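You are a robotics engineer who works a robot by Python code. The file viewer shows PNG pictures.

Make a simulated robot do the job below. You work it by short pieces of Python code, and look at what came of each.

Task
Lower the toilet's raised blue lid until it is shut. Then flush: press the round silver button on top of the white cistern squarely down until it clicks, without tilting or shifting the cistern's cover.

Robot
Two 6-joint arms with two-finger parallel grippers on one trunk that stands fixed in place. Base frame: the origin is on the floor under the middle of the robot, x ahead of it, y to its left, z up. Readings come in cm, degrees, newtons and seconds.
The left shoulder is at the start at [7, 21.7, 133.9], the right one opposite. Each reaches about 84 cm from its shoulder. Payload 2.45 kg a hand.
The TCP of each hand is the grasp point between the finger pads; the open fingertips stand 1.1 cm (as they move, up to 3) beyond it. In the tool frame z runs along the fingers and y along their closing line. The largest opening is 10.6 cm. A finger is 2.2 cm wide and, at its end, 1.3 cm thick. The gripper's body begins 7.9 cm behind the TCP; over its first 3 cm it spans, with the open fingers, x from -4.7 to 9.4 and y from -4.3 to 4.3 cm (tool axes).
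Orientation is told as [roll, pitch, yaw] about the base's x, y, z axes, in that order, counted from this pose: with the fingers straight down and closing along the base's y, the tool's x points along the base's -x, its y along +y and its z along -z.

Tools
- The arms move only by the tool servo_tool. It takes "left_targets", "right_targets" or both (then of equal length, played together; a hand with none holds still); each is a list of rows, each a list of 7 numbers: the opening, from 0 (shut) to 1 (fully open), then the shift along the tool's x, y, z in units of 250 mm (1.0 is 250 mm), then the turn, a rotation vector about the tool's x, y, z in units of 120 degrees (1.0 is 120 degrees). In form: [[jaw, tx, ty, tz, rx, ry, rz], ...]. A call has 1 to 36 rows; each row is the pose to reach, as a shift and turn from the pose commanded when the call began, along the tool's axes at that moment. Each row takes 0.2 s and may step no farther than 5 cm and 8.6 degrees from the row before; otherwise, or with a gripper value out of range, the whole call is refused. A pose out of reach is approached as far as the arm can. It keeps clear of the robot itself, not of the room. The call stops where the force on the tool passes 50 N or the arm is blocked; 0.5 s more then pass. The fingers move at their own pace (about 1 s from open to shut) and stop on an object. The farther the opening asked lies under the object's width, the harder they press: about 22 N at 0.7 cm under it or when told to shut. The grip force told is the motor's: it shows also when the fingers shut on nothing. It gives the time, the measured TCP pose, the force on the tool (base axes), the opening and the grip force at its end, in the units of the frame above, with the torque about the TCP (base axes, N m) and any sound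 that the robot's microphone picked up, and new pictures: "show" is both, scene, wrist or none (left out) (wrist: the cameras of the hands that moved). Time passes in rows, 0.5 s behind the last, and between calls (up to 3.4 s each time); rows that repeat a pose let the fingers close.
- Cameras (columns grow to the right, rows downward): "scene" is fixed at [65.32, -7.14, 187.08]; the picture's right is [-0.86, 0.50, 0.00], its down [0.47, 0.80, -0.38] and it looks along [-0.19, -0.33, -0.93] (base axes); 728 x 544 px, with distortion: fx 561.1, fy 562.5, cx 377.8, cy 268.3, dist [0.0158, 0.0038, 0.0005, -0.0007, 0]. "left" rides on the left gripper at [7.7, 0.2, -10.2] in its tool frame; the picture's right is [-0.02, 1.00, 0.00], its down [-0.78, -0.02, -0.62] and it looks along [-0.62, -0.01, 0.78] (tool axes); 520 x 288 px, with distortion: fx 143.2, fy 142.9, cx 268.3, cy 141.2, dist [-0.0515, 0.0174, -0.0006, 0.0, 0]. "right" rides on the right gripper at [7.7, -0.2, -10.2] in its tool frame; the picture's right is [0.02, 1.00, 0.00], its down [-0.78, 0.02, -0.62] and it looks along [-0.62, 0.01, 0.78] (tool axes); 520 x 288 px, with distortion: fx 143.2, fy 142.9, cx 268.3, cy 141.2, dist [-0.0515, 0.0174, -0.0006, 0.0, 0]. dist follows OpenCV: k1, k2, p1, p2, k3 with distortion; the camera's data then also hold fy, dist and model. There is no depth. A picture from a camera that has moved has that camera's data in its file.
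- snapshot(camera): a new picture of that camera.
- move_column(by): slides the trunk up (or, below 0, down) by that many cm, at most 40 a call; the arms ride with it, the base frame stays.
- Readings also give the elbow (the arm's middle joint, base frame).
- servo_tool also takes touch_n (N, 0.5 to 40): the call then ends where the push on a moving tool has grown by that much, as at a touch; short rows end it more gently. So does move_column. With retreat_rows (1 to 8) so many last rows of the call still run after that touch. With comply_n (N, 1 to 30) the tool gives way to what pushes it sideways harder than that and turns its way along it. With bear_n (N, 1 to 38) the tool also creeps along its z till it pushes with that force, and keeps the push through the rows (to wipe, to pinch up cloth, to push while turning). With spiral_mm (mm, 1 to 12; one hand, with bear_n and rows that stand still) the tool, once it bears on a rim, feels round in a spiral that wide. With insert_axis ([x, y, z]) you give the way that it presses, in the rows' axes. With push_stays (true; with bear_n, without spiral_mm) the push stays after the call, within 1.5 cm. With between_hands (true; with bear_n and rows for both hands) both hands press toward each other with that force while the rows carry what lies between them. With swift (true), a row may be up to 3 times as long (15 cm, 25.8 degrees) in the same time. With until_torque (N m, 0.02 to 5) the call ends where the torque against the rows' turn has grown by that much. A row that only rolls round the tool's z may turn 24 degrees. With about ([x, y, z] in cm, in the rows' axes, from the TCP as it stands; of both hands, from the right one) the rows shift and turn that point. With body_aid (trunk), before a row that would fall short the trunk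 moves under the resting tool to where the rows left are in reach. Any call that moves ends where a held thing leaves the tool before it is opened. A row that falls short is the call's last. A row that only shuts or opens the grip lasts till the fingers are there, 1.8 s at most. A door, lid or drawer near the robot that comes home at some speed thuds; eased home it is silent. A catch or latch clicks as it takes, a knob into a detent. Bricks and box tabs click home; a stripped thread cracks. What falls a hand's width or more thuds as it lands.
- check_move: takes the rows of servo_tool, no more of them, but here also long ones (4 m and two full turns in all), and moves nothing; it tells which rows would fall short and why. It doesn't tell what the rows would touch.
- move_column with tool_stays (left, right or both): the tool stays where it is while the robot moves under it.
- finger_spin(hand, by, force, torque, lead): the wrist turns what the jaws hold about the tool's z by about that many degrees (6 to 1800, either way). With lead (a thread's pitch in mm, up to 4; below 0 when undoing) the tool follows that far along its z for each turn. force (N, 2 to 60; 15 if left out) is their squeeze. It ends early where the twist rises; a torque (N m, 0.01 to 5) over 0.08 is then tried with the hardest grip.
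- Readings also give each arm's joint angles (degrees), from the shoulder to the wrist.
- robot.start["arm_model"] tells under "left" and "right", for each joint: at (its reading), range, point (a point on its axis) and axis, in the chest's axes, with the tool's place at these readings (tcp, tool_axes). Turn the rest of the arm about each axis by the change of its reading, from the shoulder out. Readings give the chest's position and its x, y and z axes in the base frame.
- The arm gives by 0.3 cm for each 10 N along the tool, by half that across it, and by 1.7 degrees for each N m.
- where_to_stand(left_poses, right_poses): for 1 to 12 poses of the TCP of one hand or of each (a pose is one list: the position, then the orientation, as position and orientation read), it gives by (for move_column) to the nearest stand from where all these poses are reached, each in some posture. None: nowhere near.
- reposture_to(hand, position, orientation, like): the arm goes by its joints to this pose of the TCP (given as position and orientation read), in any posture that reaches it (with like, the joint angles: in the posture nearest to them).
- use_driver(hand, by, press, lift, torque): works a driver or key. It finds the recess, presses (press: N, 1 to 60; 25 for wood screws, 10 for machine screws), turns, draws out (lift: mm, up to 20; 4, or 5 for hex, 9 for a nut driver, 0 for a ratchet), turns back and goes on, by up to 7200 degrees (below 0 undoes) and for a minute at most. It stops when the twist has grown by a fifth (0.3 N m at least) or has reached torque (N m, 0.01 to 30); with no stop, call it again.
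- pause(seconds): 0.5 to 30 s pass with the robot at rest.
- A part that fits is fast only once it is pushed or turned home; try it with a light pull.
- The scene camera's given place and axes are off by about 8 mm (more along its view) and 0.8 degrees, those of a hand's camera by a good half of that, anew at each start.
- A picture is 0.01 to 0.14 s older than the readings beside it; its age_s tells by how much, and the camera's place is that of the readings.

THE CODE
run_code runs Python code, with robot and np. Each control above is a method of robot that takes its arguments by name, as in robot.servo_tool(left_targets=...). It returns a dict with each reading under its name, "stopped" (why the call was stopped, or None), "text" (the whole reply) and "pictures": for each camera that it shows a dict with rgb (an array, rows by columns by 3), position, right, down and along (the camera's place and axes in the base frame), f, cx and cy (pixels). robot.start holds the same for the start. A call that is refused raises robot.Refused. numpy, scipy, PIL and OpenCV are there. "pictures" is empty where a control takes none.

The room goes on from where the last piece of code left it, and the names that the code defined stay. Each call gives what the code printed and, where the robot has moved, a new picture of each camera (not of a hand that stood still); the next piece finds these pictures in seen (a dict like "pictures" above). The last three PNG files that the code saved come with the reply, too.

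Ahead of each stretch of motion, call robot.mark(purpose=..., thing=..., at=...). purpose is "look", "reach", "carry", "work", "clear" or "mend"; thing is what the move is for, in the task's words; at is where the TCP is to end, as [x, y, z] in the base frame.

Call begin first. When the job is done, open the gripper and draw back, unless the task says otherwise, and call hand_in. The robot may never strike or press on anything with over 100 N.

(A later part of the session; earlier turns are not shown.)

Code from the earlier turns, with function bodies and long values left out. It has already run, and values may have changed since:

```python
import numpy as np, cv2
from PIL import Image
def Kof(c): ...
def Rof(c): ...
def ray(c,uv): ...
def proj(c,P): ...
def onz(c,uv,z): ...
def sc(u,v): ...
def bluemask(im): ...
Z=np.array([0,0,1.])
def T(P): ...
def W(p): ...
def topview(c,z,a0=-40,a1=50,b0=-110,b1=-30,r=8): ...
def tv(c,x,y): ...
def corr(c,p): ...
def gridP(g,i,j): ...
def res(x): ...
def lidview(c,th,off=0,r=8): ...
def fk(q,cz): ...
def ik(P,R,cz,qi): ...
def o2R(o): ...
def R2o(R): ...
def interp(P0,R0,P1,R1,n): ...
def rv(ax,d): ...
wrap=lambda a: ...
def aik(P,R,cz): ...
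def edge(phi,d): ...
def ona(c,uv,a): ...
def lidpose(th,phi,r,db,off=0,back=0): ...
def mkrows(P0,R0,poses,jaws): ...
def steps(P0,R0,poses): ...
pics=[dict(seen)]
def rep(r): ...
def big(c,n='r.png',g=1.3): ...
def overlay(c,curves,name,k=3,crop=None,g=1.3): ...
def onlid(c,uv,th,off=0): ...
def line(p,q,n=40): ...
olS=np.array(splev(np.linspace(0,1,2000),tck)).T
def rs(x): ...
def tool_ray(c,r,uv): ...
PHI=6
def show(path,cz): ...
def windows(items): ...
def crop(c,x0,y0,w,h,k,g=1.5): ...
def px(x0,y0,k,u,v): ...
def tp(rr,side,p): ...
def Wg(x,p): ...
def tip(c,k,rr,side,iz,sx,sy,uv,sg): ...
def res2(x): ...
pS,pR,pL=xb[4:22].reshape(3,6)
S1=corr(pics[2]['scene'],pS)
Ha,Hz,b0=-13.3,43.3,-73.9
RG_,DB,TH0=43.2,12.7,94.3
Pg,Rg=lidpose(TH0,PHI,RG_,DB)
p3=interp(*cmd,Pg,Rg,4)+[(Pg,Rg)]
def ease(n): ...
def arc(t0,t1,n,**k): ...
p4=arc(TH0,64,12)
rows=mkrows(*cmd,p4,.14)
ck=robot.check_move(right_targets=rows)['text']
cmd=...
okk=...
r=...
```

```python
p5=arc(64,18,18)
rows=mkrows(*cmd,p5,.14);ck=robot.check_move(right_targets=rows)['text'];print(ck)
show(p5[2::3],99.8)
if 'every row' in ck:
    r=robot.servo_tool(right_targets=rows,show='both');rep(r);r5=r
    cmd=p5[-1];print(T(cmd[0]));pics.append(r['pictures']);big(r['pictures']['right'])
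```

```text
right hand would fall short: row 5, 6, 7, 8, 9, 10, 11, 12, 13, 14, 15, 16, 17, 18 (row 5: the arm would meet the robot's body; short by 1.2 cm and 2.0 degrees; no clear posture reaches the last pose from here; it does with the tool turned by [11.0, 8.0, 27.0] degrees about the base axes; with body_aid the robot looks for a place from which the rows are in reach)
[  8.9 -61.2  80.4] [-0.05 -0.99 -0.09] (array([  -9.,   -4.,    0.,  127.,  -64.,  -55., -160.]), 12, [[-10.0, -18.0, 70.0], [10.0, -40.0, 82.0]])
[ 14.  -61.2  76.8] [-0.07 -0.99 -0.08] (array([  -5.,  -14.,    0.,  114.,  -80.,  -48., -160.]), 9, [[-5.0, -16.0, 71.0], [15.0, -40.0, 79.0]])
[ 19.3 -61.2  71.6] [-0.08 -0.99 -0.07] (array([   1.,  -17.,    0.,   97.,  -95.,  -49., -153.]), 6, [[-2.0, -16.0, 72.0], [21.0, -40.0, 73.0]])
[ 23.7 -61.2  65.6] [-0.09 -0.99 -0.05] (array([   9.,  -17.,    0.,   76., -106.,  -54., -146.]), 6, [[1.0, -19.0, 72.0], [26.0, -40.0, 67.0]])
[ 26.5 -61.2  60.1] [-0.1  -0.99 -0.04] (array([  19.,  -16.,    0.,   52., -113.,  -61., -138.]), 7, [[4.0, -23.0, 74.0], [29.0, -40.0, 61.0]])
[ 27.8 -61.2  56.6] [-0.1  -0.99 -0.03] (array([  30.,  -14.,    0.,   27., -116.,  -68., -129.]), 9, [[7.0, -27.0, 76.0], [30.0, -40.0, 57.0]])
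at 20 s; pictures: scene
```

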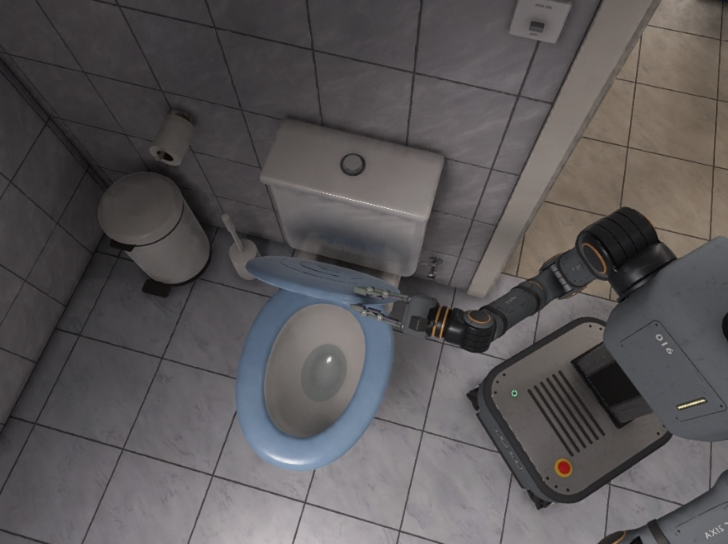

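```python
lidT=T(onlid(S1,olS,93.0,-.2));lr=np.hypot(lidT[:,0]-Ha,lidT[:,2]-Hz);k=lidT[:,1]>b0;o_=np.argsort(lr[k])
hw=lambda r:np.interp(r,lr[k][o_],lidT[k,1][o_]-b0)
print(lidT[lidT[:,2].argmax()],[(r_,round(hw(r_),1)) for r_ in (45,43.2,41,38,35,32,28,24)])
def gp(th,phi,r_,ins=0,**k): return lidpose(th,phi,r_,hw(r_)+DB-hw(RG_)-ins,**k)
def blendpath(th1,phi1,rr1,n=18,fr=.6):
    out=[]
    for e in ease(n):
        u=min(1,e/fr);out.append(gp(64+(th1-64)*e,PHI+(phi1-PHI)*u,RG_+(rr1-RG_)*u))
    return out
for phi1,rr1 in ((-10,43.2),(-15,43.2),(-20,43.2),(-25,43.2),(-5,38),(-10,38),(-15,38),(0,34),(-5,34),(-10,34)):
    pp=blendpath(20,phi1,rr1)
    q=np.array([(aik(*p,99.8) or [[np.full(7,np.nan)]])[0][0] for p in pp])
    print(phi1,rr1,robot.check_move(right_targets=mkrows(*cmd,pp,.14))['text'][:150]);print('  q1',q[:,0].round(),'\n  q2',q[:,1].round(1))
    print('  end',robot.where_to_stand(right_poses=[[*p.tolist(),*R2o(R).tolist()] for p,R in (gp(2,phi1,rr1),gp(2,phi1,rr1,back=4))])['text'][:150])
```

```text
[-15.73 -73.94  93.55] [(45, np.float64(11.1)), (43.2, np.float64(12.6)), (41, np.float64(13.9)), (38, np.float64(15.4)), (35, np.float64(16.4)), (32, np.float64(17.1)), (28, np.float64(17.7)), (24, np.float64(17.9))]
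-10 43.2 right hand would fall short: row 7, 8, 9, 10, 11, 12, 13, 14, 15, 16, 17, 18 (row 7: the arm would meet the robot's body; short by 2.5 cm and 4.0 degr
  q1 [-12. -12. -11. -10.  -9.  -9.  -8.  -6.  -5.  -3.  -1.   1.   3.   6.   8.  10.  12.  14.] 
  q2 [  6.2   2.3  -1.6  -5.1  -7.7  -9.7 -10.9 -11.5 -11.7 -11.6 -11.8 -12.  -12.1 -12.1 -12.  -11.8 -11.7 -11.5]
  end by: None
-15 43.2 right hand would fall short: row 13, 14, 15, 16, 17, 18 (row 13: the arm would meet the robot's body; short by 1.4 cm and 2.0 degrees; the last pose i
  q1 [-12. -12. -11. -11. -10. -10.  -9.  -7.  -6.  -4.  -3.  -0.   2.   4.   6.   9.  10.  12.] 
  q2 [  6.3   2.5  -1.1  -4.3  -6.7  -8.3  -9.2  -9.6  -9.5  -9.1  -9.4  -9.9 -10.1 -10.2 -10.2 -10.1 -10.1 -10. ]
  end by: None
-20 43.2 every row is in reach
  q1 [-12. -12. -12. -12. -11. -10.  -9.  -8.  -7.  -5.  -3.  -1.   1.   3.   5.   7.   9.  10.] 
  q2 [ 6.4  2.8 -0.6 -3.5 -5.5 -6.8 -7.4 -7.5 -7.1 -6.5 -6.8 -7.5 -7.9 -8.1 -8.2 -8.3 -8.3 -8.3]
  end by: None
-25 43.2 every row is in reach
  q1 [-13. -12. -12. -12. -12. -11. -10.  -9.  -8.  -6.  -4.  -2.   0.   2.   4.   6.   8.   9.] 
  q2 [ 6.5  3.1 -0.1 -2.7 -4.4 -5.3 -5.6 -5.3 -4.7 -3.9 -4.2 -5.  -5.5 -5.9 -6.1 -6.3 -6.3 -6.4]
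  end by: -10.0
-5 38 right hand would fall short: row 6, 7, 8, 9, 10, 11, 12, 13, 14, 15, 16, 17, 18 (row 6: the arm would meet the robot's body; short by 2.1 cm and 3.0 d
  q1 [-13. -13. -13. -13. -13. -13. -12. -12. -11. -10.  -9.  -6.  -4.  -2.   0.   2.   4.   5.] 
  q2 [  5.9   1.6  -2.7  -6.4  -9.3 -11.3 -12.5 -13.1 -13.2 -12.9 -13.  -13.2 -13.2 -13.1 -12.9 -12.7 -12.5 -12.4]
  end by: None
-10 38 right hand would fall short: row 6, 7, 8, 9, 10, 11, 12, 13, 14, 15, 16, 17, 18 (row 6: the arm would meet the robot's body; short by 0.7 cm and 1.0 d
  q1 [-13. -13. -13. -13. -13. -13. -13. -13. -12. -12. -10.  -8.  -6.  -4.  -2.   0.   2.   3.] 
  q2 [  6.    1.9  -2.2  -5.6  -8.2  -9.9 -10.8 -11.1 -11.  -10.5 -10.6 -11.  -11.1 -11.2 -11.1 -11.  -10.9 -10.8]
  end by: None
-15 38 every row is in reach
  q1 [-13. -13. -14. -14. -14. -14. -14. -14. -13. -13. -11.  -9.  -7.  -5.  -3.  -1.   0.   1.] 
  q2 [ 6.1  2.2 -1.6 -4.8 -7.1 -8.4 -9.1 -9.  -8.6 -7.9 -8.  -8.5 -8.9 -9.  -9.1 -9.1 -9.1 -9.1]
  end by: None
0 34 right hand would fall short: row 5, 6, 7, 8, 9, 10, 11, 12, 13, 14, 15, 16, 17, 18 (row 5: the arm would meet the robot's body; short by 0.8 cm and 1.
  q1 [-13. -13. -14. -14. -15. -15. -15. -15. -14. -14. -12. -10.  -8.  -6.  -4.  -2.  -1.   0.] 
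  q2 [  5.7   1.1  -3.4  -7.2 -10.2 -12.1 -13.2 -13.5 -13.4 -12.8 -12.8 -13.  -13.  -12.9 -12.8 -12.6 -12.5 -12.3]
  end by: None
-5 34 right hand would fall short: row 6, 7, 8, 9, 10, 11, 12, 13, 14, 15, 16, 17, 18 (row 6: the arm would meet the robot's body; short by 2.1 cm and 3.0 d
  q1 [-13. -13. -14. -15. -15. -16. -16. -16. -16. -15. -14. -12. -10.  -8.  -6.  -4.  -3.  -2.] 
  q2 [  5.8   1.4  -2.9  -6.5  -9.1 -10.8 -11.5 -11.6 -11.2 -10.5 -10.6 -10.9 -11.1 -11.1 -11.1 -11.  -10.9 -10.8]
  end by: None
-10 34 right hand would fall short: row 7, 8 (row 7: the arm would meet the robot's body; short by 2.2 cm and 3.0 degrees; another posture of the arm reaches
  q1 [-13. -14. -15. -15. -16. -17. -17. -17. -17. -16. -15. -13. -11.  -9.  -7.  -6.  -4.  -3.] 
  q2 [ 5.9  1.6 -2.4 -5.7 -8.  -9.3 -9.8 -9.6 -9.  -8.  -8.1 -8.6 -8.9 -9.1 -9.2 -9.2 -9.1 -9.1]
  end by: None
at 20 s; pictures: scene
```

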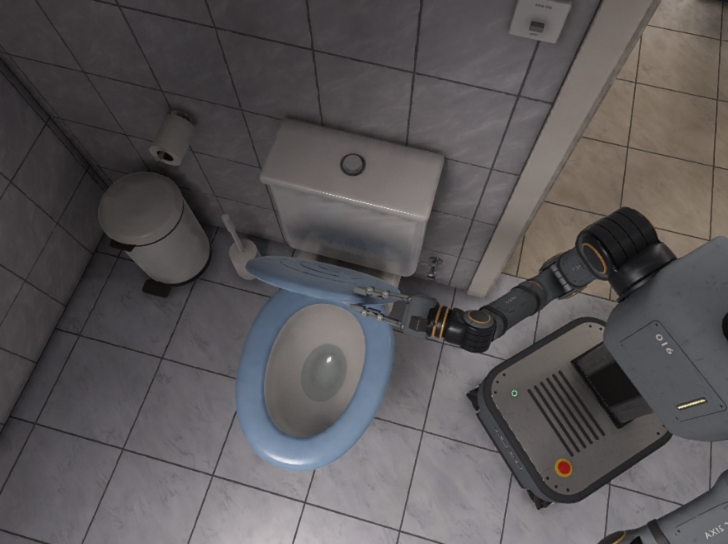

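```python
def sm(u): u=np.clip(u,0,1);return .5*u+.5*(3*u*u-2*u**3)
n=27;p5=[];par=[]
for i,e in enumerate(ease(n)):
    ph=PHI+(-25-PHI)*sm((i-1)/11);rr=RG_+(33-RG_)*sm((i-1)/22);th=64+(7.5-64)*e
    par.append((th,ph,rr));p5.append(gp(th,ph,rr,ins=.3*sm((i-1)/11)))
print(steps(*cmd,p5).max(0));show(p5[1::2]+[p5[-1],gp(2,-25,33),gp(2,-25,33,back=4)],99.8)
rows=mkrows(*cmd,p5,.245);print(robot.check_move(right_targets=rows)['text'])
print(robot.check_move(right_targets=mkrows(*cmd,p5+[gp(2,-25,33),gp(2,-25,33,back=4.5)],.245))['text'])
# gripper body corner against lid edge
for (th,ph,rr),(p,R) in list(zip(par,p5))[::3]:
    c_=T(p+R@[-4.7,0,-7.9]);t_=[T(p+R@[sx,0,3.3]) for sx in (-1.1,1.1)]
    g=lambda c_:round(c_[1]-b0-hw(np.hypot(c_[0]-Ha,c_[2]-Hz)),1)
    print(round(th),'body gap',g(c_),'tips',[g(t) for t in t_])
```

```text
[1.95 4.25]
[  7.  -61.2  81.4] [-0.05 -0.99 -0.09] (array([ -11.,    3.,    0.,  131.,  -59.,  -59., -157.]), 13, [[-13.0, -19.0, 70.0], [8.0, -40.0, 83.0]])
[  8.7 -60.8  79.8] [-0.02 -1.   -0.03] (array([ -13.,   -2.,    0.,  126.,  -68.,  -50., -154.]), 18, [[-12.0, -17.0, 70.0], [9.0, -39.0, 80.0]])
[ 10.7 -60.4  77.6] [ 0.04 -1.    0.06] (array([ -14.,   -4.,    0.,  120.,  -81.,  -41., -145.]), 19, [[-12.0, -15.0, 70.0], [10.0, -39.0, 76.0]])
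[ 12.8 -59.9  74.8] [ 0.12 -0.98  0.15] (array([ -15.,   -4.,    0.,  112.,  -99.,  -36., -130.]), 19, [[-12.0, -15.0, 70.0], [10.0, -39.0, 72.0]])
[ 14.7 -59.4  71.6] [ 0.22 -0.95  0.22] (array([ -15.,   -3.,    0.,  104., -118.,  -34., -115.]), 20, [[-12.0, -16.0, 70.0], [10.0, -39.0, 67.0]])
[ 16.4 -59.   68.1] [ 0.3  -0.92  0.25] (array([ -13.,   -2.,    0.,   95., -133.,  -35., -103.]), 21, [[-12.0, -17.0, 70.0], [10.0, -39.0, 63.0]])
[ 17.7 -58.5  64.5] [ 0.35 -0.91  0.24] (array([ -11.,   -2.,    0.,   87., -141.,  -37.,  -99.]), 21, [[-12.0, -17.0, 70.0], [10.0, -39.0, 59.0]])
[ 18.6 -58.1  60.9] [ 0.37 -0.91  0.2 ] (array([  -9.,   -3.,    0.,   80., -145.,  -39., -100.]), 19, [[-10.0, -18.0, 70.0], [11.0, -38.0, 56.0]])
[ 19.1 -57.8  57.4] [ 0.39 -0.91  0.17] (array([  -7.,   -3.,    0.,   72., -148.,  -41., -101.]), 16, [[-10.0, -19.0, 70.0], [11.0, -38.0, 54.0]])
[ 19.2 -57.5  54.3] [ 0.4  -0.91  0.14] (array([  -4.,   -3.,    0.,   65., -150.,  -43., -102.]), 14, [[-9.0, -20.0, 70.0], [11.0, -38.0, 51.0]])
[ 19.2 -57.3  51.7] [ 0.41 -0.91  0.11] (array([  -2.,   -3.,    0.,   58., -151.,  -46., -103.]), 13, [[-8.0, -21.0, 70.0], [10.0, -38.0, 49.0]])
[ 19.1 -57.2  49.6] [ 0.41 -0.91  0.08] (array([   0.,   -3.,    0.,   51., -153.,  -48., -104.]), 11, [[-7.0, -22.0, 70.0], [10.0, -38.0, 48.0]])
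[ 19.3 -57.2  48.1] [ 0.42 -0.91  0.06] (array([   3.,   -3.,    0.,   45., -153.,  -49., -105.]), 11, [[-6.0, -23.0, 70.0], [10.0, -38.0, 47.0]])
[ 19.4 -57.2  47.6] [ 0.42 -0.91  0.06] (array([   4.,   -3.,    0.,   43., -154.,  -50., -105.]), 10, [[-6.0, -23.0, 70.0], [10.0, -38.0, 46.0]])
[ 19.7 -56.9  44.5] [ 0.42 -0.91  0.01] (array([  13.,   -3.,    0.,   24., -155.,  -57., -105.]), 9, [[-3.0, -26.0, 72.0], [11.0, -37.0, 44.0]])
[ 18.  -53.2  44.4] [ 0.42 -0.91  0.01] (array([   2.,   -4.,    0.,   39., -155.,  -54., -108.]), 9, [[-6.0, -22.0, 70.0], [9.0, -34.0, 44.0]])
every row is in reach
every row is in reach
63 body gap 6.3 tips [np.float64(-4.0), np.float64(-2.7)]
59 body gap 5.8 tips [np.float64(-3.9), np.float64(-2.5)]
53 body gap 4.8 tips [np.float64(-3.8), np.float64(-2.1)]
45 body gap 3.6 tips [np.float64(-3.6), np.float64(-1.8)]
37 body gap 2.9 tips [np.float64(-3.5), np.float64(-1.6)]
29 body gap 3.3 tips [np.float64(-3.5), np.float64(-1.8)]
21 body gap 3.7 tips [np.float64(-3.5), np.float64(-1.9)]
14 body gap 3.9 tips [np.float64(-3.5), np.float64(-2.0)]
10 body gap 4.0 tips [np.float64(-3.5), np.float64(-2.1)]
at 20 s; pictures: scene
```

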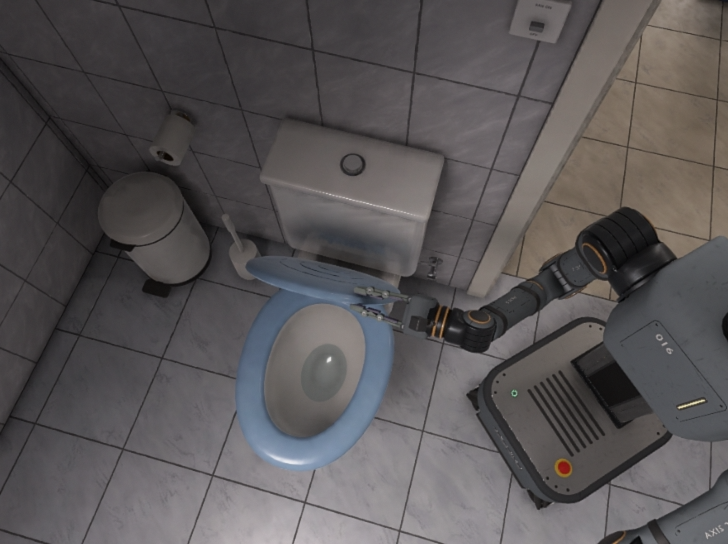

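```python
robot.mark(purpose='work',thing="toilet's blue lid",at=p5[-1][0].round(1).tolist())
r=robot.servo_tool(right_targets=rows,show='both');rep(r);r5=r
cmd=p5[-1];print(T(cmd[0]),R2o(cmd[1]));pics.append(r['pictures']);big(r['pictures']['right'])
Image.fromarray(crop(r['pictures']['scene'],220,250,280,240,5)).save('sc.png')
```

```text
stopped None | t 25.7 T [ 19.47 -57.33  47.74] ori [93.1, 6.6, -109.6] F(T) [ 1.3  1.8 -4.2] tq [0.1  0.1  0.06] w 2.65 1.7
 q [3.2, -2.6, 0.0, 45.2, -153.5, -49.2, -105.2] elbow [ -6.3 -22.4  69.9] chest [0.38, 0.07, 99.84] []
[ 19.42 -57.17  47.61] [  93.18    6.79 -109.62]
at 26 s; pictures: scene, right, r.png, sc.png
```

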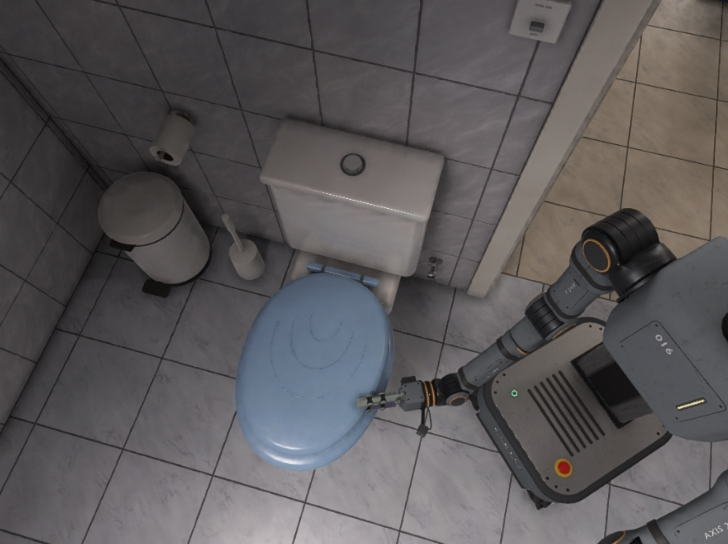

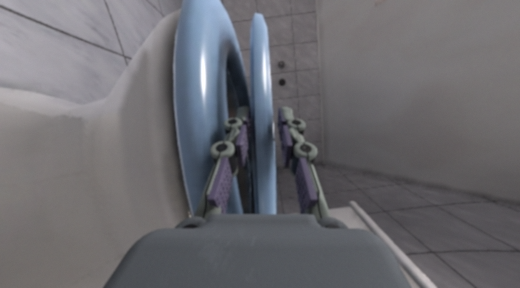

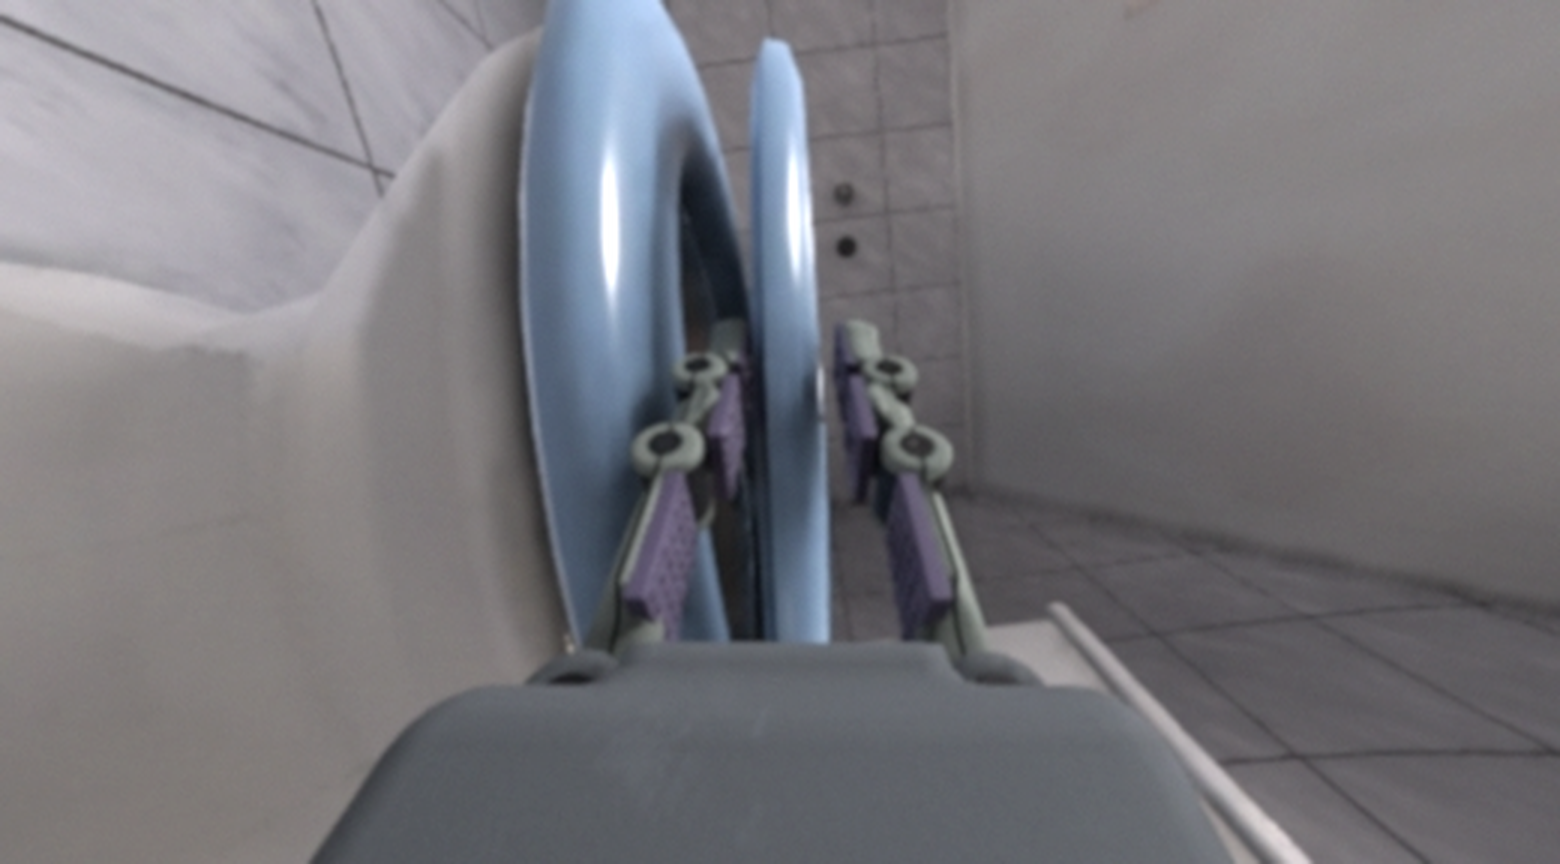

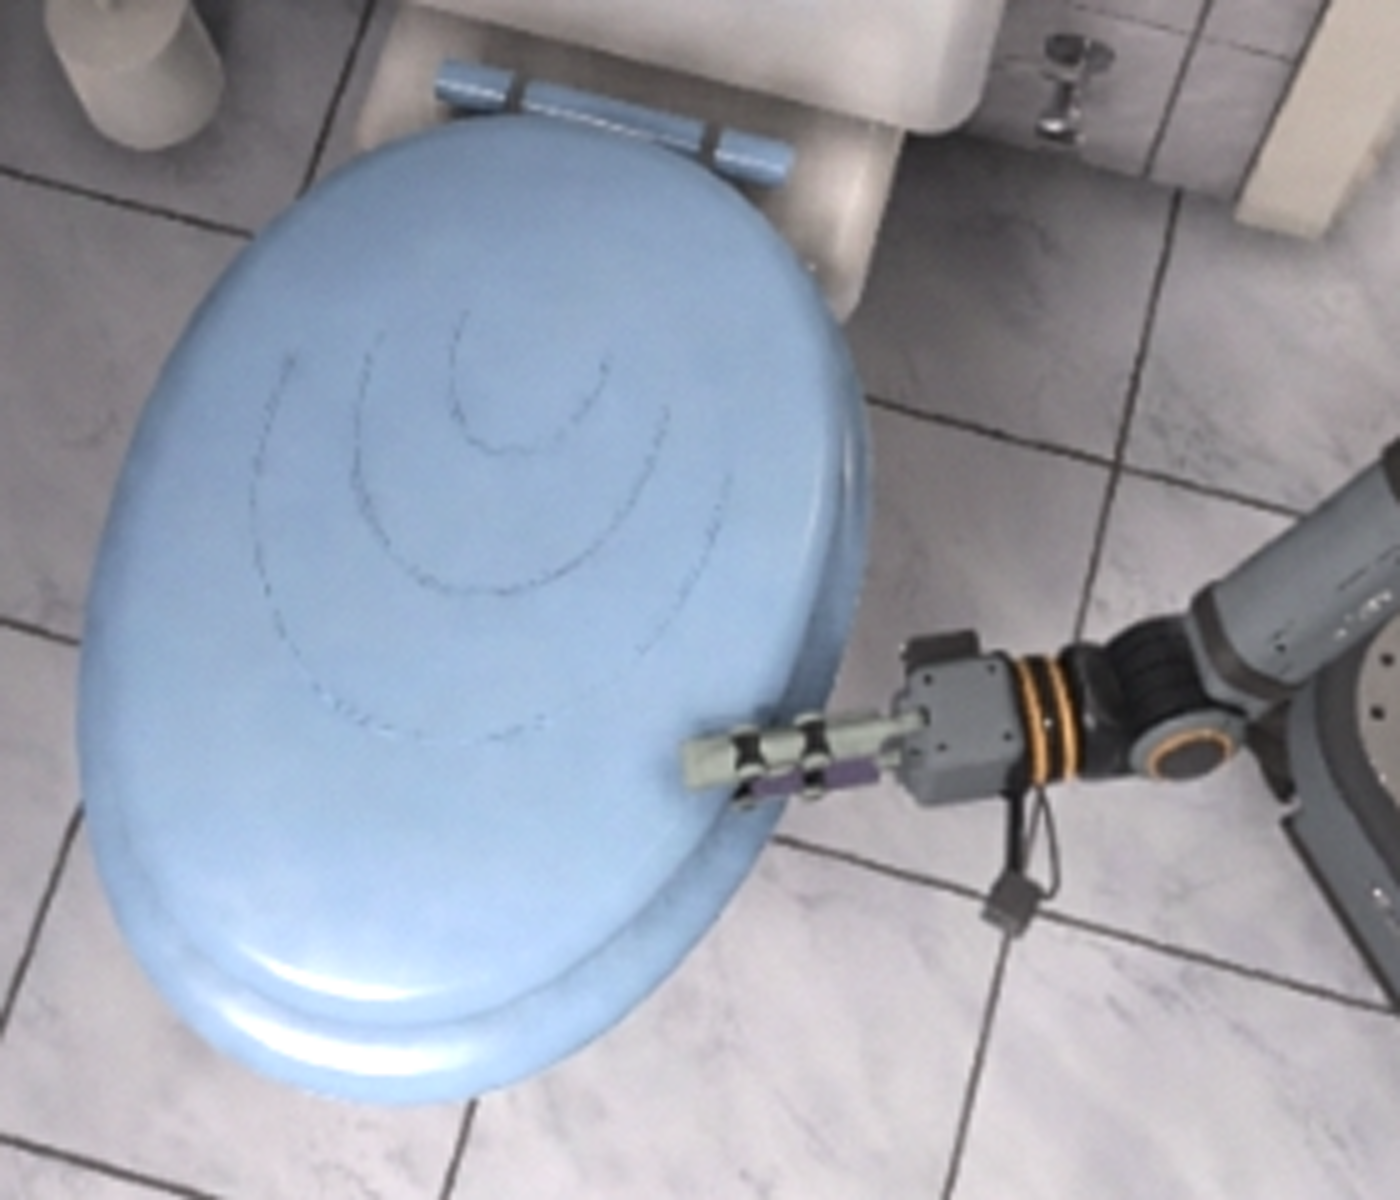

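```python
c5=corr(pics[-1]['right'],pR);print('cam',T(c5['position']))
from scipy import ndimage as ndi
tvw=topview(S1,41.5,a0=-18,a1=42,b0=-98,b1=-48);m=bluemask(tvw)
for a_ in (10,14,18,20,22,24,26,30):
    w=np.where(m[int((a_+18)*8)])[0];wn=w[w>193];wf=w[w<193];print(a_,'near',wn[0]/8-98,wn[-1]/8-98,'far',wf[0]/8-98,wf[-1]/8-98,'lid',round(b0+hw(a_-Ha),1))
m2=ndi.binary_closing(m,iterations=6);fill=ndi.binary_fill_holes(m2)
dout=(ndi.distance_transform_edt(fill)-ndi.distance_transform_edt(~fill))/8
def din(p): return ndi.map_coordinates(dout,[(np.atleast_2d(p)[:,0]+18)*8,(np.atleast_2d(p)[:,1]+98)*8],order=1,mode='nearest')
for nm,uv in (('near crest',(680,230)),('near crest',(683,320)),('near crest',(722,610)),('far crest',(700,85)),('far crest',(724,165)),('far crest',(744,280)),('lower rim',(524,250)),('lower rim',(535,420)),('lower rim',(560,570))):
    d=T(ray(c5,px(0,0,3,*uv))[0]);t=np.arange(2,50,.05);P=T(c5['position'])+t[:,None]*d;di=din(P)
    out=[]
    for lev in (0,1,2,3.7):
        k=np.where(np.diff(np.sign(di-lev)))[0]
        if len(k): out.append((lev,P[k[-1] if nm[0]=='f' else k[0]].round(1).tolist()))
    print(nm,out)
def lidring(th,off):
    t=np.radians(th);return W(np.c_[Ha+lr*np.cos(t)-off*np.sin(t),lidT[:,1],Hz+lr*np.sin(t)+off*np.cos(t)])[::8]
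Rm=o2R(r['right_orientation']);Pm=np.array(r['right_position'])
fp=np.array([Pm+Rm@[1.1,y_,z_] for y_ in (-1.4,-2.7,-3.4) for z_ in (3.4,0,-3)])
overlay(c5,[(lidring(7.5,-1.2),(255,0,0)),(fp,(0,255,0))],'r.png',k=7,crop=(160,0,340,220))
overlay(corr(pics[-1]['scene'],pS),[(lidring(7.5,-1.2),(255,0,0)),(np.array([Pm+Rm@[x_,2.5,3.4] for x_ in (-1.1,1.1)]),(0,255,0))],'sc.png',k=6,crop=(225,260,445,480))
```

```text
cam [ 21.54 -45.01  48.18]
10 near -61.5 -54.375 far -93.625 -86.5 lid -56.0
14 near -61.625 -54.625 far -93.375 -86.375 lid -56.1
18 near -62.125 -55.125 far -93.0 -85.875 lid -56.7
20 near -62.625 -55.5 far -92.625 -85.5 lid -57.1
22 near -63.25 -56.0 far -92.125 -84.75 lid -57.6
24 near -64.125 -56.625 far -91.5 -83.875 lid -58.3
26 near -65.375 -57.375 far -90.75 -82.75 lid -59.1
30 near -69.875 -59.5 far -88.625 -78.25 lid -61.4
near crest [(0, [24.2, -56.5, 45.4]), (1, [24.5, -57.8, 45.1]), (2, [24.8, -58.9, 44.9]), (3.7, [25.3, -61.0, 44.4])]
near crest [(0, [22.0, -55.9, 45.3]), (1, [22.0, -56.9, 45.0]), (2, [22.1, -58.0, 44.7]), (3.7, [22.1, -59.7, 44.3])]
near crest [(0, [14.6, -54.7, 45.3]), (1, [14.0, -55.5, 45.1]), (2, [13.3, -56.5, 44.8]), (3.7, [12.2, -58.0, 44.3])]
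far crest [(0, [38.1, -77.7, 43.3]), (1, [37.4, -76.4, 43.5]), (2, [36.5, -74.5, 43.7]), (3.7, [34.4, -70.4, 44.4])]
far crest [(0, [35.2, -84.0, 43.4]), (1, [34.8, -82.9, 43.5]), (2, [34.4, -81.6, 43.7]), (3.7, [33.6, -79.6, 43.9])]
far crest [(0, [26.6, -90.4, 43.0]), (1, [26.5, -89.4, 43.1]), (2, [26.4, -88.4, 43.2]), (3.7, [26.2, -86.5, 43.4])]
lower rim [(0, [24.2, -56.5, 41.4]), (1, [24.5, -57.8, 40.6]), (2, [24.8, -58.9, 39.9]), (3.7, [25.3, -61.1, 38.7])]
lower rim [(0, [20.0, -55.4, 41.3]), (1, [19.9, -56.3, 40.7]), (2, [19.7, -57.3, 40.0]), (3.7, [19.5, -59.0, 38.9])]
lower rim [(0, [16.2, -54.7, 41.4]), (1, [15.7, -55.6, 40.7]), (2, [15.2, -56.6, 40.0]), (3.7, [14.2, -58.3, 38.8])]
at 26 s; pictures: r.png, sc.png
```

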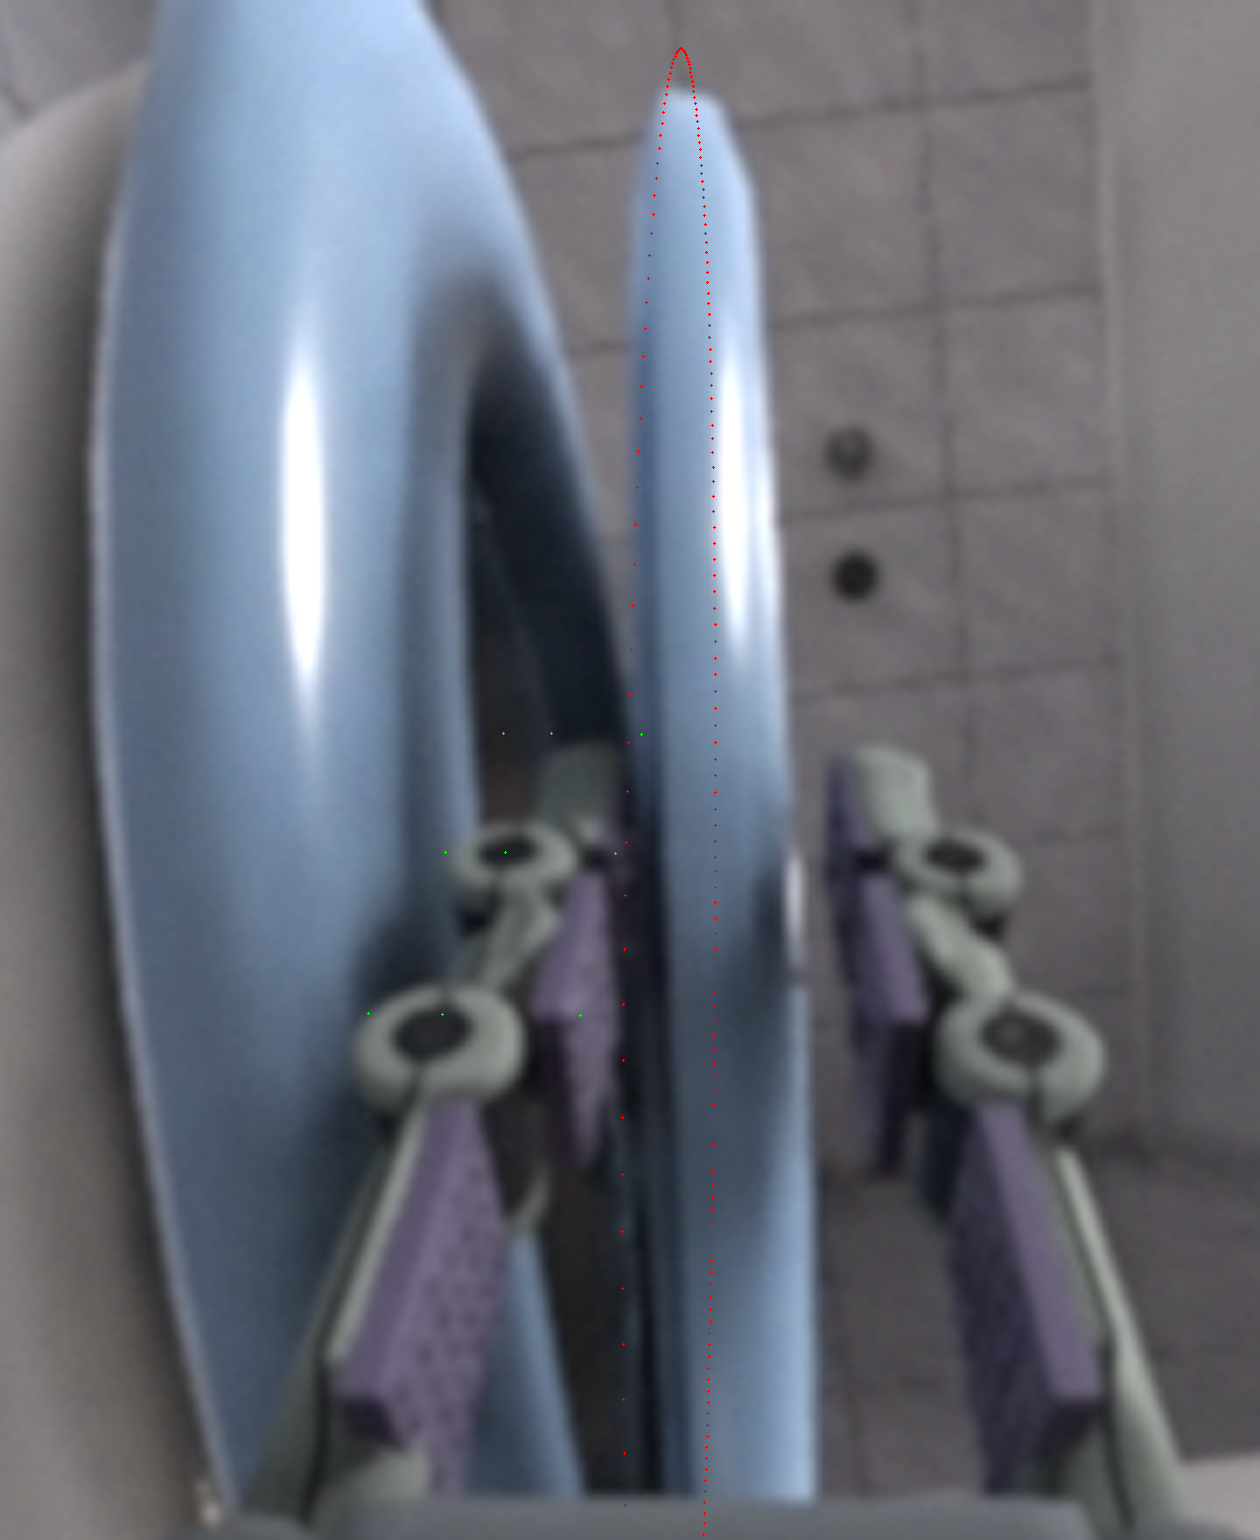

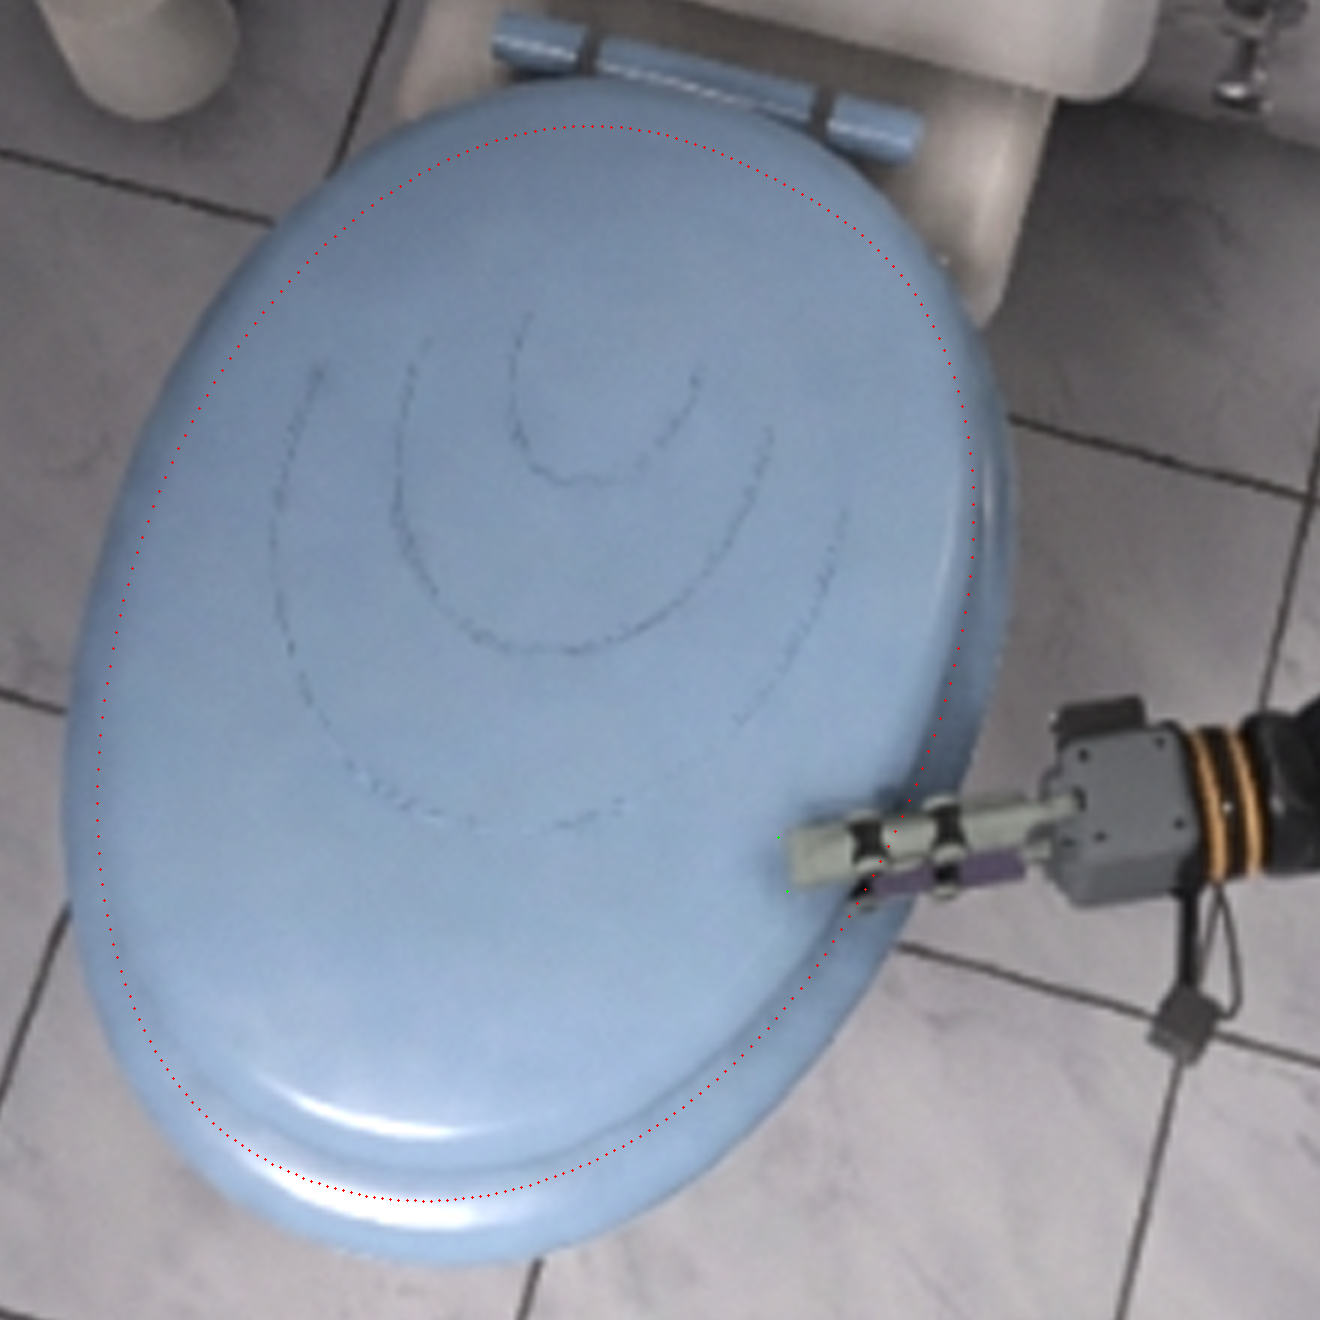

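```python
nrm=W([.25,.968,0]);nrm/=np.linalg.norm(nrm);tng=np.cross(nrm,Z)
E=W([20.3,-57.45,0])
def Ct(w): return np.array([-1.1,-w/2-.05,3.3])
def seatz(P):
    d=din(T(P));return np.where(d>0,41.4+2.8*np.sqrt(np.clip(1-((d-3.55)/3.55)**2,0,1)),30)
def fpts(w):
    p=[[x_,-(w/2+1.35),z_] for x_ in (-1.1,0,1.1) for z_ in (1,2,3.2)]+[Ct(w)]
    for yc,zc_ in ((1.25,-.1),(1.4,-3.2)):
        p+=[[x_,-(w/2+yc)-.75*np.cos(t),zc_+.75*np.sin(t)] for x_ in (-1.2,1.2) for t in np.linspace(-1.5,1.5,9)]
    return np.array(p)
C0=cmd[0]+cmd[1]@Ct(2.65);u0=-(C0-E)@nrm;print(T(C0),u0)
R5=cmd[1]
def ramp(u,z,psi,w):
    R=rv(tng,psi)@R5;C=C0+(u0-u)*nrm;C[2]=z
    return C-R@Ct(w),R
print('z axis after tilt',T(ramp(0,45,40,5)[1][:,2]))
from scipy.interpolate import PchipInterpolator as PC
key=np.array([[u0,C0[2],0,2.65],[2.3,46.0,14,3.3],[1.6,45.7,29,4.3],[1.05,45.35,42,5.0]])
ks=PC([0,4,8,12],key)(np.arange(1,13))
ks2=np.array([[.8,45.15,43,5],[.55,44.95,44,5],[.3,44.75,45,5],[.05,44.55,45,5],[-.2,44.4,45,5],[-.5,44.25,45,5],[-.9,44.2,45,5],[-1.5,44.3,45,5]])
for k in np.vstack([ks,ks2]):
    p,R=ramp(*k);F=p+fpts(k[3])@R.T;o=aik(p,R,99.8)
    ut=p+np.array([[x_,k[3]/2,3.3] for x_ in (-1.1,1.1)])@R.T
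    sl=-(R[:,1]@nrm)/R[2,1];lz=k[1]+max(0,k[0]*sl)
    print(k.round(2),'seat gap',(F[:,2]-seatz(F)).min().round(2),'low',F[:,2].min().round(2),'lid z',round(lz,2),'upper gap',(ut[:,2].min()-lz-2.1).round(2),o[0][0].round())
p6=[ramp(*k) for k in ks];rows=mkrows(*cmd,p6,ks[:,3]/10.6)
print(steps(*cmd,p6).max(0),robot.check_move(right_targets=mkrows(*cmd,p6+[ramp(*k) for k in ks2],.4))['text'])
```

```text
[ 19.99 -60.63  46.3 ] 3.154023720637936
z axis after tilt [ 0.46 -0.77 -0.45]
[ 2.93 46.22  3.41  2.78] seat gap 0.28 low 44.07 lid z 46.49 upper gap 0.43 [   1.   -3.    0.   50. -151.  -45. -106.]
[ 2.71 46.15  6.88  2.94] seat gap 0.47 low 44.32 lid z 46.57 upper gap 0.41 [  -1.   -3.    0.   55. -147.  -39. -108.]
[ 2.5  46.07 10.41  3.11] seat gap 0.66 low 44.45 lid z 46.62 upper gap 0.42 [  -3.   -3.    0.   60. -143.  -35. -110.]
[ 2.3 46.  14.   3.3] seat gap 0.58 low 44.57 lid z 46.65 upper gap 0.44 [  -5.   -3.    0.   65. -138.  -30. -113.]
[ 2.11 45.93 17.73  3.53] seat gap 0.53 low 44.69 lid z 46.68 upper gap 0.49 [  -7.   -3.    0.   69. -131.  -26. -118.]
[ 1.93 45.85 21.57  3.8 ] seat gap 0.5 low 44.69 lid z 46.69 upper gap 0.56 [  -8.   -3.    0.   73. -121.  -22. -125.]
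[ 1.76 45.78 25.38  4.06] seat gap 0.49 low 44.66 lid z 46.69 upper gap 0.62 [  -9.   -2.    0.   76. -108.  -19. -135.]
[ 1.6 45.7 29.   4.3] seat gap 0.48 low 44.63 lid z 46.66 upper gap 0.65 [  -9.   -2.    0.   79.  -92.  -17. -148.]
[ 1.45 45.62 32.43  4.5 ] seat gap 0.49 low 44.59 lid z 46.61 upper gap 0.64 [ -10.   -1.    0.   81.  -76.  -16. -161.]
[ 1.31 45.53 35.74  4.68] seat gap 0.5 low 44.55 lid z 46.54 upper gap 0.61 [ -10.   -0.    0.   83.  -60.  -16. -174.]
[ 1.17 45.44 38.93  4.85] seat gap 0.51 low 44.51 lid z 46.46 upper gap 0.57 [-10.   1.   0.  85. -47. -18. 175.]
[ 1.05 45.35 42.    5.  ] seat gap 0.52 low 44.47 lid z 46.36 upper gap 0.5 [-10.   2.   0.  86. -36. -19. 168.]
[ 0.8  45.15 43.    5.  ] seat gap 0.45 low 44.28 lid z 45.95 upper gap 0.65 [-10.   2.   0.  86. -33. -20. 166.]
[ 0.55 44.95 44.    5.  ] seat gap 0.39 low 44.1 lid z 45.52 upper gap 0.82 [-10.   2.   0.  86. -31. -20. 165.]
[ 0.3  44.75 45.    5.  ] seat gap 0.36 low 43.92 lid z 45.07 upper gap 1.0 [-10.   2.   0.  86. -29. -20. 163.]
[ 0.05 44.55 45.    5.  ] seat gap 0.33 low 43.72 lid z 44.6 upper gap 1.27 [-10.   1.   0.  86. -30. -20. 164.]
[-0.2 44.4 45.   5. ] seat gap 0.39 low 43.57 lid z 44.4 upper gap 1.32 [-10.   1.   0.  86. -31. -20. 164.]
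[-0.5  44.25 45.    5.  ] seat gap 0.56 low 43.42 lid z 44.25 upper gap 1.32 [-10.   0.   0.  86. -32. -20. 165.]
[-0.9 44.2 45.   5. ] seat gap 0.79 low 43.37 lid z 44.2 upper gap 1.32 [-10.  -0.   0.  86. -33. -20. 165.]
[-1.5 44.3 45.   5. ] seat gap 1.46 low 43.47 lid z 44.3 upper gap 1.32 [-11.  -1.   0.  87. -33. -20. 165.]
[0.23 3.84] right hand would fall short: row 11, 12, 13, 14, 15, 16, 17, 18, 19, 20 (row 11: joint 6 at its end (1 is at the shoulder); short by 0.2 cm and 3.0 degrees; another posture of the arm reaches the last pose; with body_aid the robot looks for a place from which the rows are in reach)
at 26 s; pictures: scene
```

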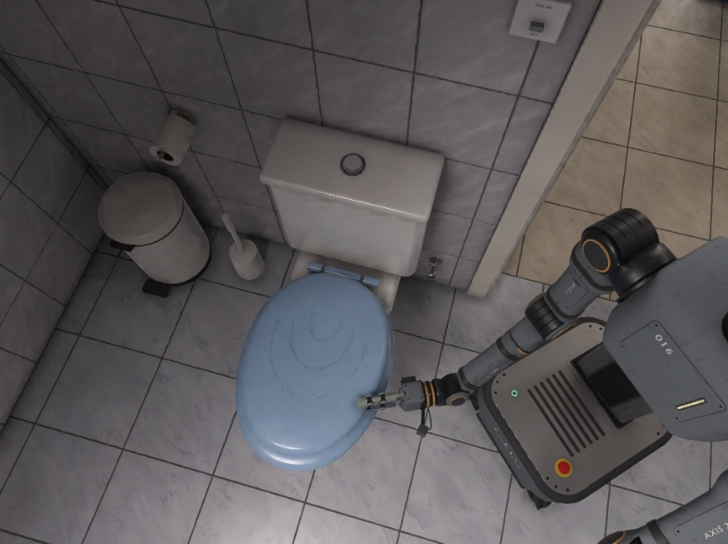

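```python
def ramp(u,z,psi,w,yaw=0):
    R=rv(tng,psi)@rv(Z,-yaw)@R5;C=C0+(u0-u)*nrm;C[2]=z
    return C-R@Ct(w),R
for yaw in (0,8,14):
    for psi in (25,30,35):
        p,R=ramp(0,44.7,psi,4.4,yaw);print(yaw,psi,aik(p,R,99.8)[0][0].round(),T(R[:,2]))
key=np.array([[u0,C0[2],0,2.65,0],[2.3,45.98,10,3.2,2.5],[1.6,45.7,20,3.9,5],[1.05,45.42,29,4.4,7]])
ks=PC([0,3,6,9],key)(np.arange(1,10))
ks2=np.array([[u,z,30,4.4,7] for u,z in ((.8,45.25),(.55,45.05),(.3,44.87),(.05,44.68),(-.2,44.5),(-.5,44.35),(-.9,44.3),(-1.5,44.3))])
def chk(K):
  for k in K:
    p,R=ramp(*k);F=p+fpts(k[3])@R.T;o=aik(p,R,99.8)
    ut=p+np.array([[x_,k[3]/2,3.3] for x_ in (-1.1,1.1)])@R.T
    sl=-(R[:,1]@nrm)/R[2,1];lz=k[1]+max(0,k[0]*sl)
    print(k.round(2),'seat gap',(F[:,2]-seatz(F)).min().round(2),'low',F[:,2].min().round(2),'lid z',round(lz,2),'upper gap',(ut[:,2].min()-lz-2.1).round(2),o[0][0].round())
chk(np.vstack([ks,ks2]))
p6=[ramp(*k) for k in ks];rows=mkrows(*cmd,p6,ks[:,3]/10.6)
print(steps(*cmd,p6).max(0),robot.check_move(right_targets=mkrows(*cmd,p6+[ramp(*k) for k in ks2],.4))['text'])
```

```text
0 25 [  -9.   -4.    0.   75. -116.  -20. -129.] [ 0.43 -0.86 -0.28]
0 30 [ -10.   -4.    0.   78.  -96.  -17. -145.] [ 0.44 -0.83 -0.34]
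0 35 [ -10.   -2.    0.   82.  -72.  -16. -165.] [ 0.45 -0.8  -0.4 ]
8 25 [  -7.   -8.    0.   73. -105.  -27. -144.] [ 0.3  -0.9  -0.31]
8 30 [  -7.   -8.    0.   77.  -88.  -25. -157.] [ 0.31 -0.87 -0.38]
8 35 [  -8.   -7.    0.   81.  -70.  -25. -171.] [ 0.32 -0.84 -0.44]
14 25 [  -4.  -11.    0.   71. -101.  -34. -150.] [ 0.2  -0.92 -0.33]
14 30 [  -5.  -10.    0.   75.  -87.  -32. -161.] [ 0.21 -0.89 -0.4 ]
14 35 [  -5.  -10.    0.   79.  -72.  -32. -173.] [ 0.22 -0.85 -0.47]
[ 2.85 46.19  3.33  2.82  0.83] seat gap 0.27 low 44.03 lid z 46.44 upper gap 0.48 [   1.   -3.    0.   49. -150.  -45. -107.]
[ 2.57 46.08  6.67  3.    1.67] seat gap 0.48 low 44.24 lid z 46.46 upper gap 0.52 [  -1.   -4.    0.   55. -146.  -41. -110.]
[ 2.3  45.98 10.    3.2   2.5 ] seat gap 0.54 low 44.35 lid z 46.45 upper gap 0.59 [  -3.   -5.    0.   59. -140.  -37. -114.]
[ 2.05 45.88 13.37  3.43  3.35] seat gap 0.45 low 44.44 lid z 46.43 upper gap 0.69 [  -4.   -5.    0.   63. -134.  -33. -118.]
[ 1.82 45.79 16.74  3.68  4.21] seat gap 0.39 low 44.55 lid z 46.39 upper gap 0.82 [  -5.   -6.    0.   67. -126.  -30. -125.]
[ 1.6 45.7 20.   3.9  5. ] seat gap 0.35 low 44.52 lid z 46.32 upper gap 0.93 [  -6.   -6.    0.   71. -118.  -27. -132.]
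[ 1.4  45.61 23.11  4.09  5.72] seat gap 0.33 low 44.46 lid z 46.24 upper gap 1.01 [  -7.   -6.    0.   74. -108.  -26. -140.]
[ 1.22 45.51 26.11  4.25  6.39] seat gap 0.32 low 44.4 lid z 46.14 upper gap 1.07 [  -7.   -6.    0.   76.  -98.  -25. -149.]
[ 1.05 45.42 29.    4.4   7.  ] seat gap 0.32 low 44.34 lid z 46.03 upper gap 1.12 [  -7.   -6.    0.   78.  -87.  -24. -157.]
[ 0.8  45.25 30.    4.4   7.  ] seat gap 0.25 low 44.18 lid z 45.73 upper gap 1.2 [  -8.   -6.    0.   79.  -85.  -24. -159.]
[ 0.55 45.05 30.    4.4   7.  ] seat gap 0.15 low 43.98 lid z 45.38 upper gap 1.35 [  -8.   -7.    0.   78.  -86.  -24. -158.]
[ 0.3  44.87 30.    4.4   7.  ] seat gap 0.09 low 43.8 lid z 45.05 upper gap 1.5 [  -8.   -7.    0.   78.  -87.  -24. -157.]
[ 0.05 44.68 30.    4.4   7.  ] seat gap 0.05 low 43.61 lid z 44.71 upper gap 1.65 [  -8.   -7.    0.   78.  -88.  -24. -156.]
[-0.2 44.5 30.   4.4  7. ] seat gap 0.03 low 43.43 lid z 44.5 upper gap 1.68 [  -8.   -7.    0.   77.  -90.  -24. -155.]
[-0.5  44.35 30.    4.4   7.  ] seat gap 0.14 low 43.28 lid z 44.35 upper gap 1.68 [  -8.   -8.    0.   77.  -91.  -24. -154.]
[-0.9 44.3 30.   4.4  7. ] seat gap 0.57 low 43.23 lid z 44.3 upper gap 1.68 [  -8.   -8.    0.   77.  -92.  -24. -154.]
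[-1.5 44.3 30.   4.4  7. ] seat gap 1.46 low 43.23 lid z 44.3 upper gap 1.68 [  -9.   -9.    0.   77.  -93.  -24. -153.]
[0.28 3.48] every row is in reach
at 26 s; pictures: scene
```

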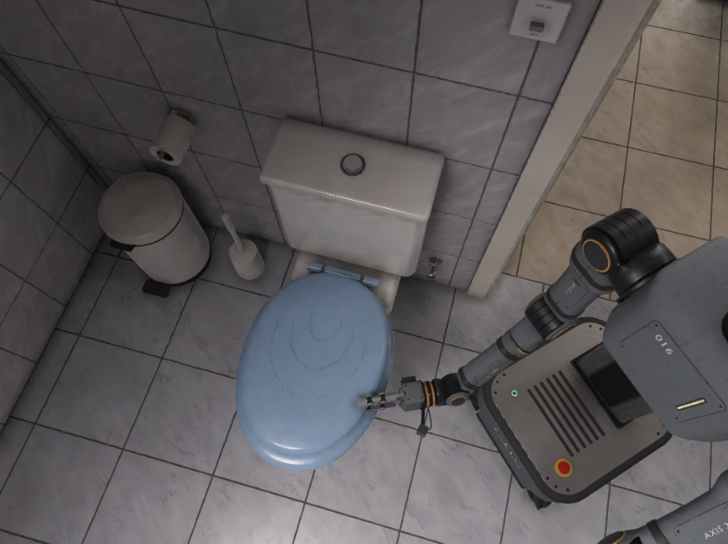

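```python
key=np.array([[u0,C0[2],0,2.65,0],[2.4,46.0,11,3.2,1.4],[1.8,45.72,22,3.9,2.8],[1.3,45.45,32,4.4,4]])
ks=PC([0,3,6,9],key)(np.arange(1,10))
p6=[ramp(*k) for k in ks];rows=mkrows(*cmd,p6,ks[:,3]/10.6)
robot.mark(purpose='work',thing="toilet's blue lid",at=ramp(-1,44.3,32,4.4,4)[0].round(1).tolist())
r=robot.servo_tool(right_targets=rows,touch_n=10,show='both');rep(r);r6=r
cmd=p6[-1];print(T(cmd[0]),R2o(cmd[1]));pics.append(r['pictures'])
Image.fromarray(crop(r['pictures']['right'],160,0,200,220,7,1.3)).save('r.png')
Image.fromarray(crop(r['pictures']['scene'],320,360,120,90,11)).save('sc.png')
```

```text
stopped None | t 28.3 T [ 19.62 -56.92  49.3 ] ori [64.9, 24.0, -121.5] F(T) [-0.4  0.8 -4.2] tq [0.01 0.04 0.01] w 4.59 1.4
 q [-8.6, -3.9, 0.0, 81.6, -74.8, -20.8, -165.7] elbow [-10. -18.  70.] chest [0.35, 0.05, 99.84] []
[ 19.6  -56.94  49.03] [  65.06   24.03 -121.32]
at 28 s; pictures: scene, right, r.png, sc.png
```

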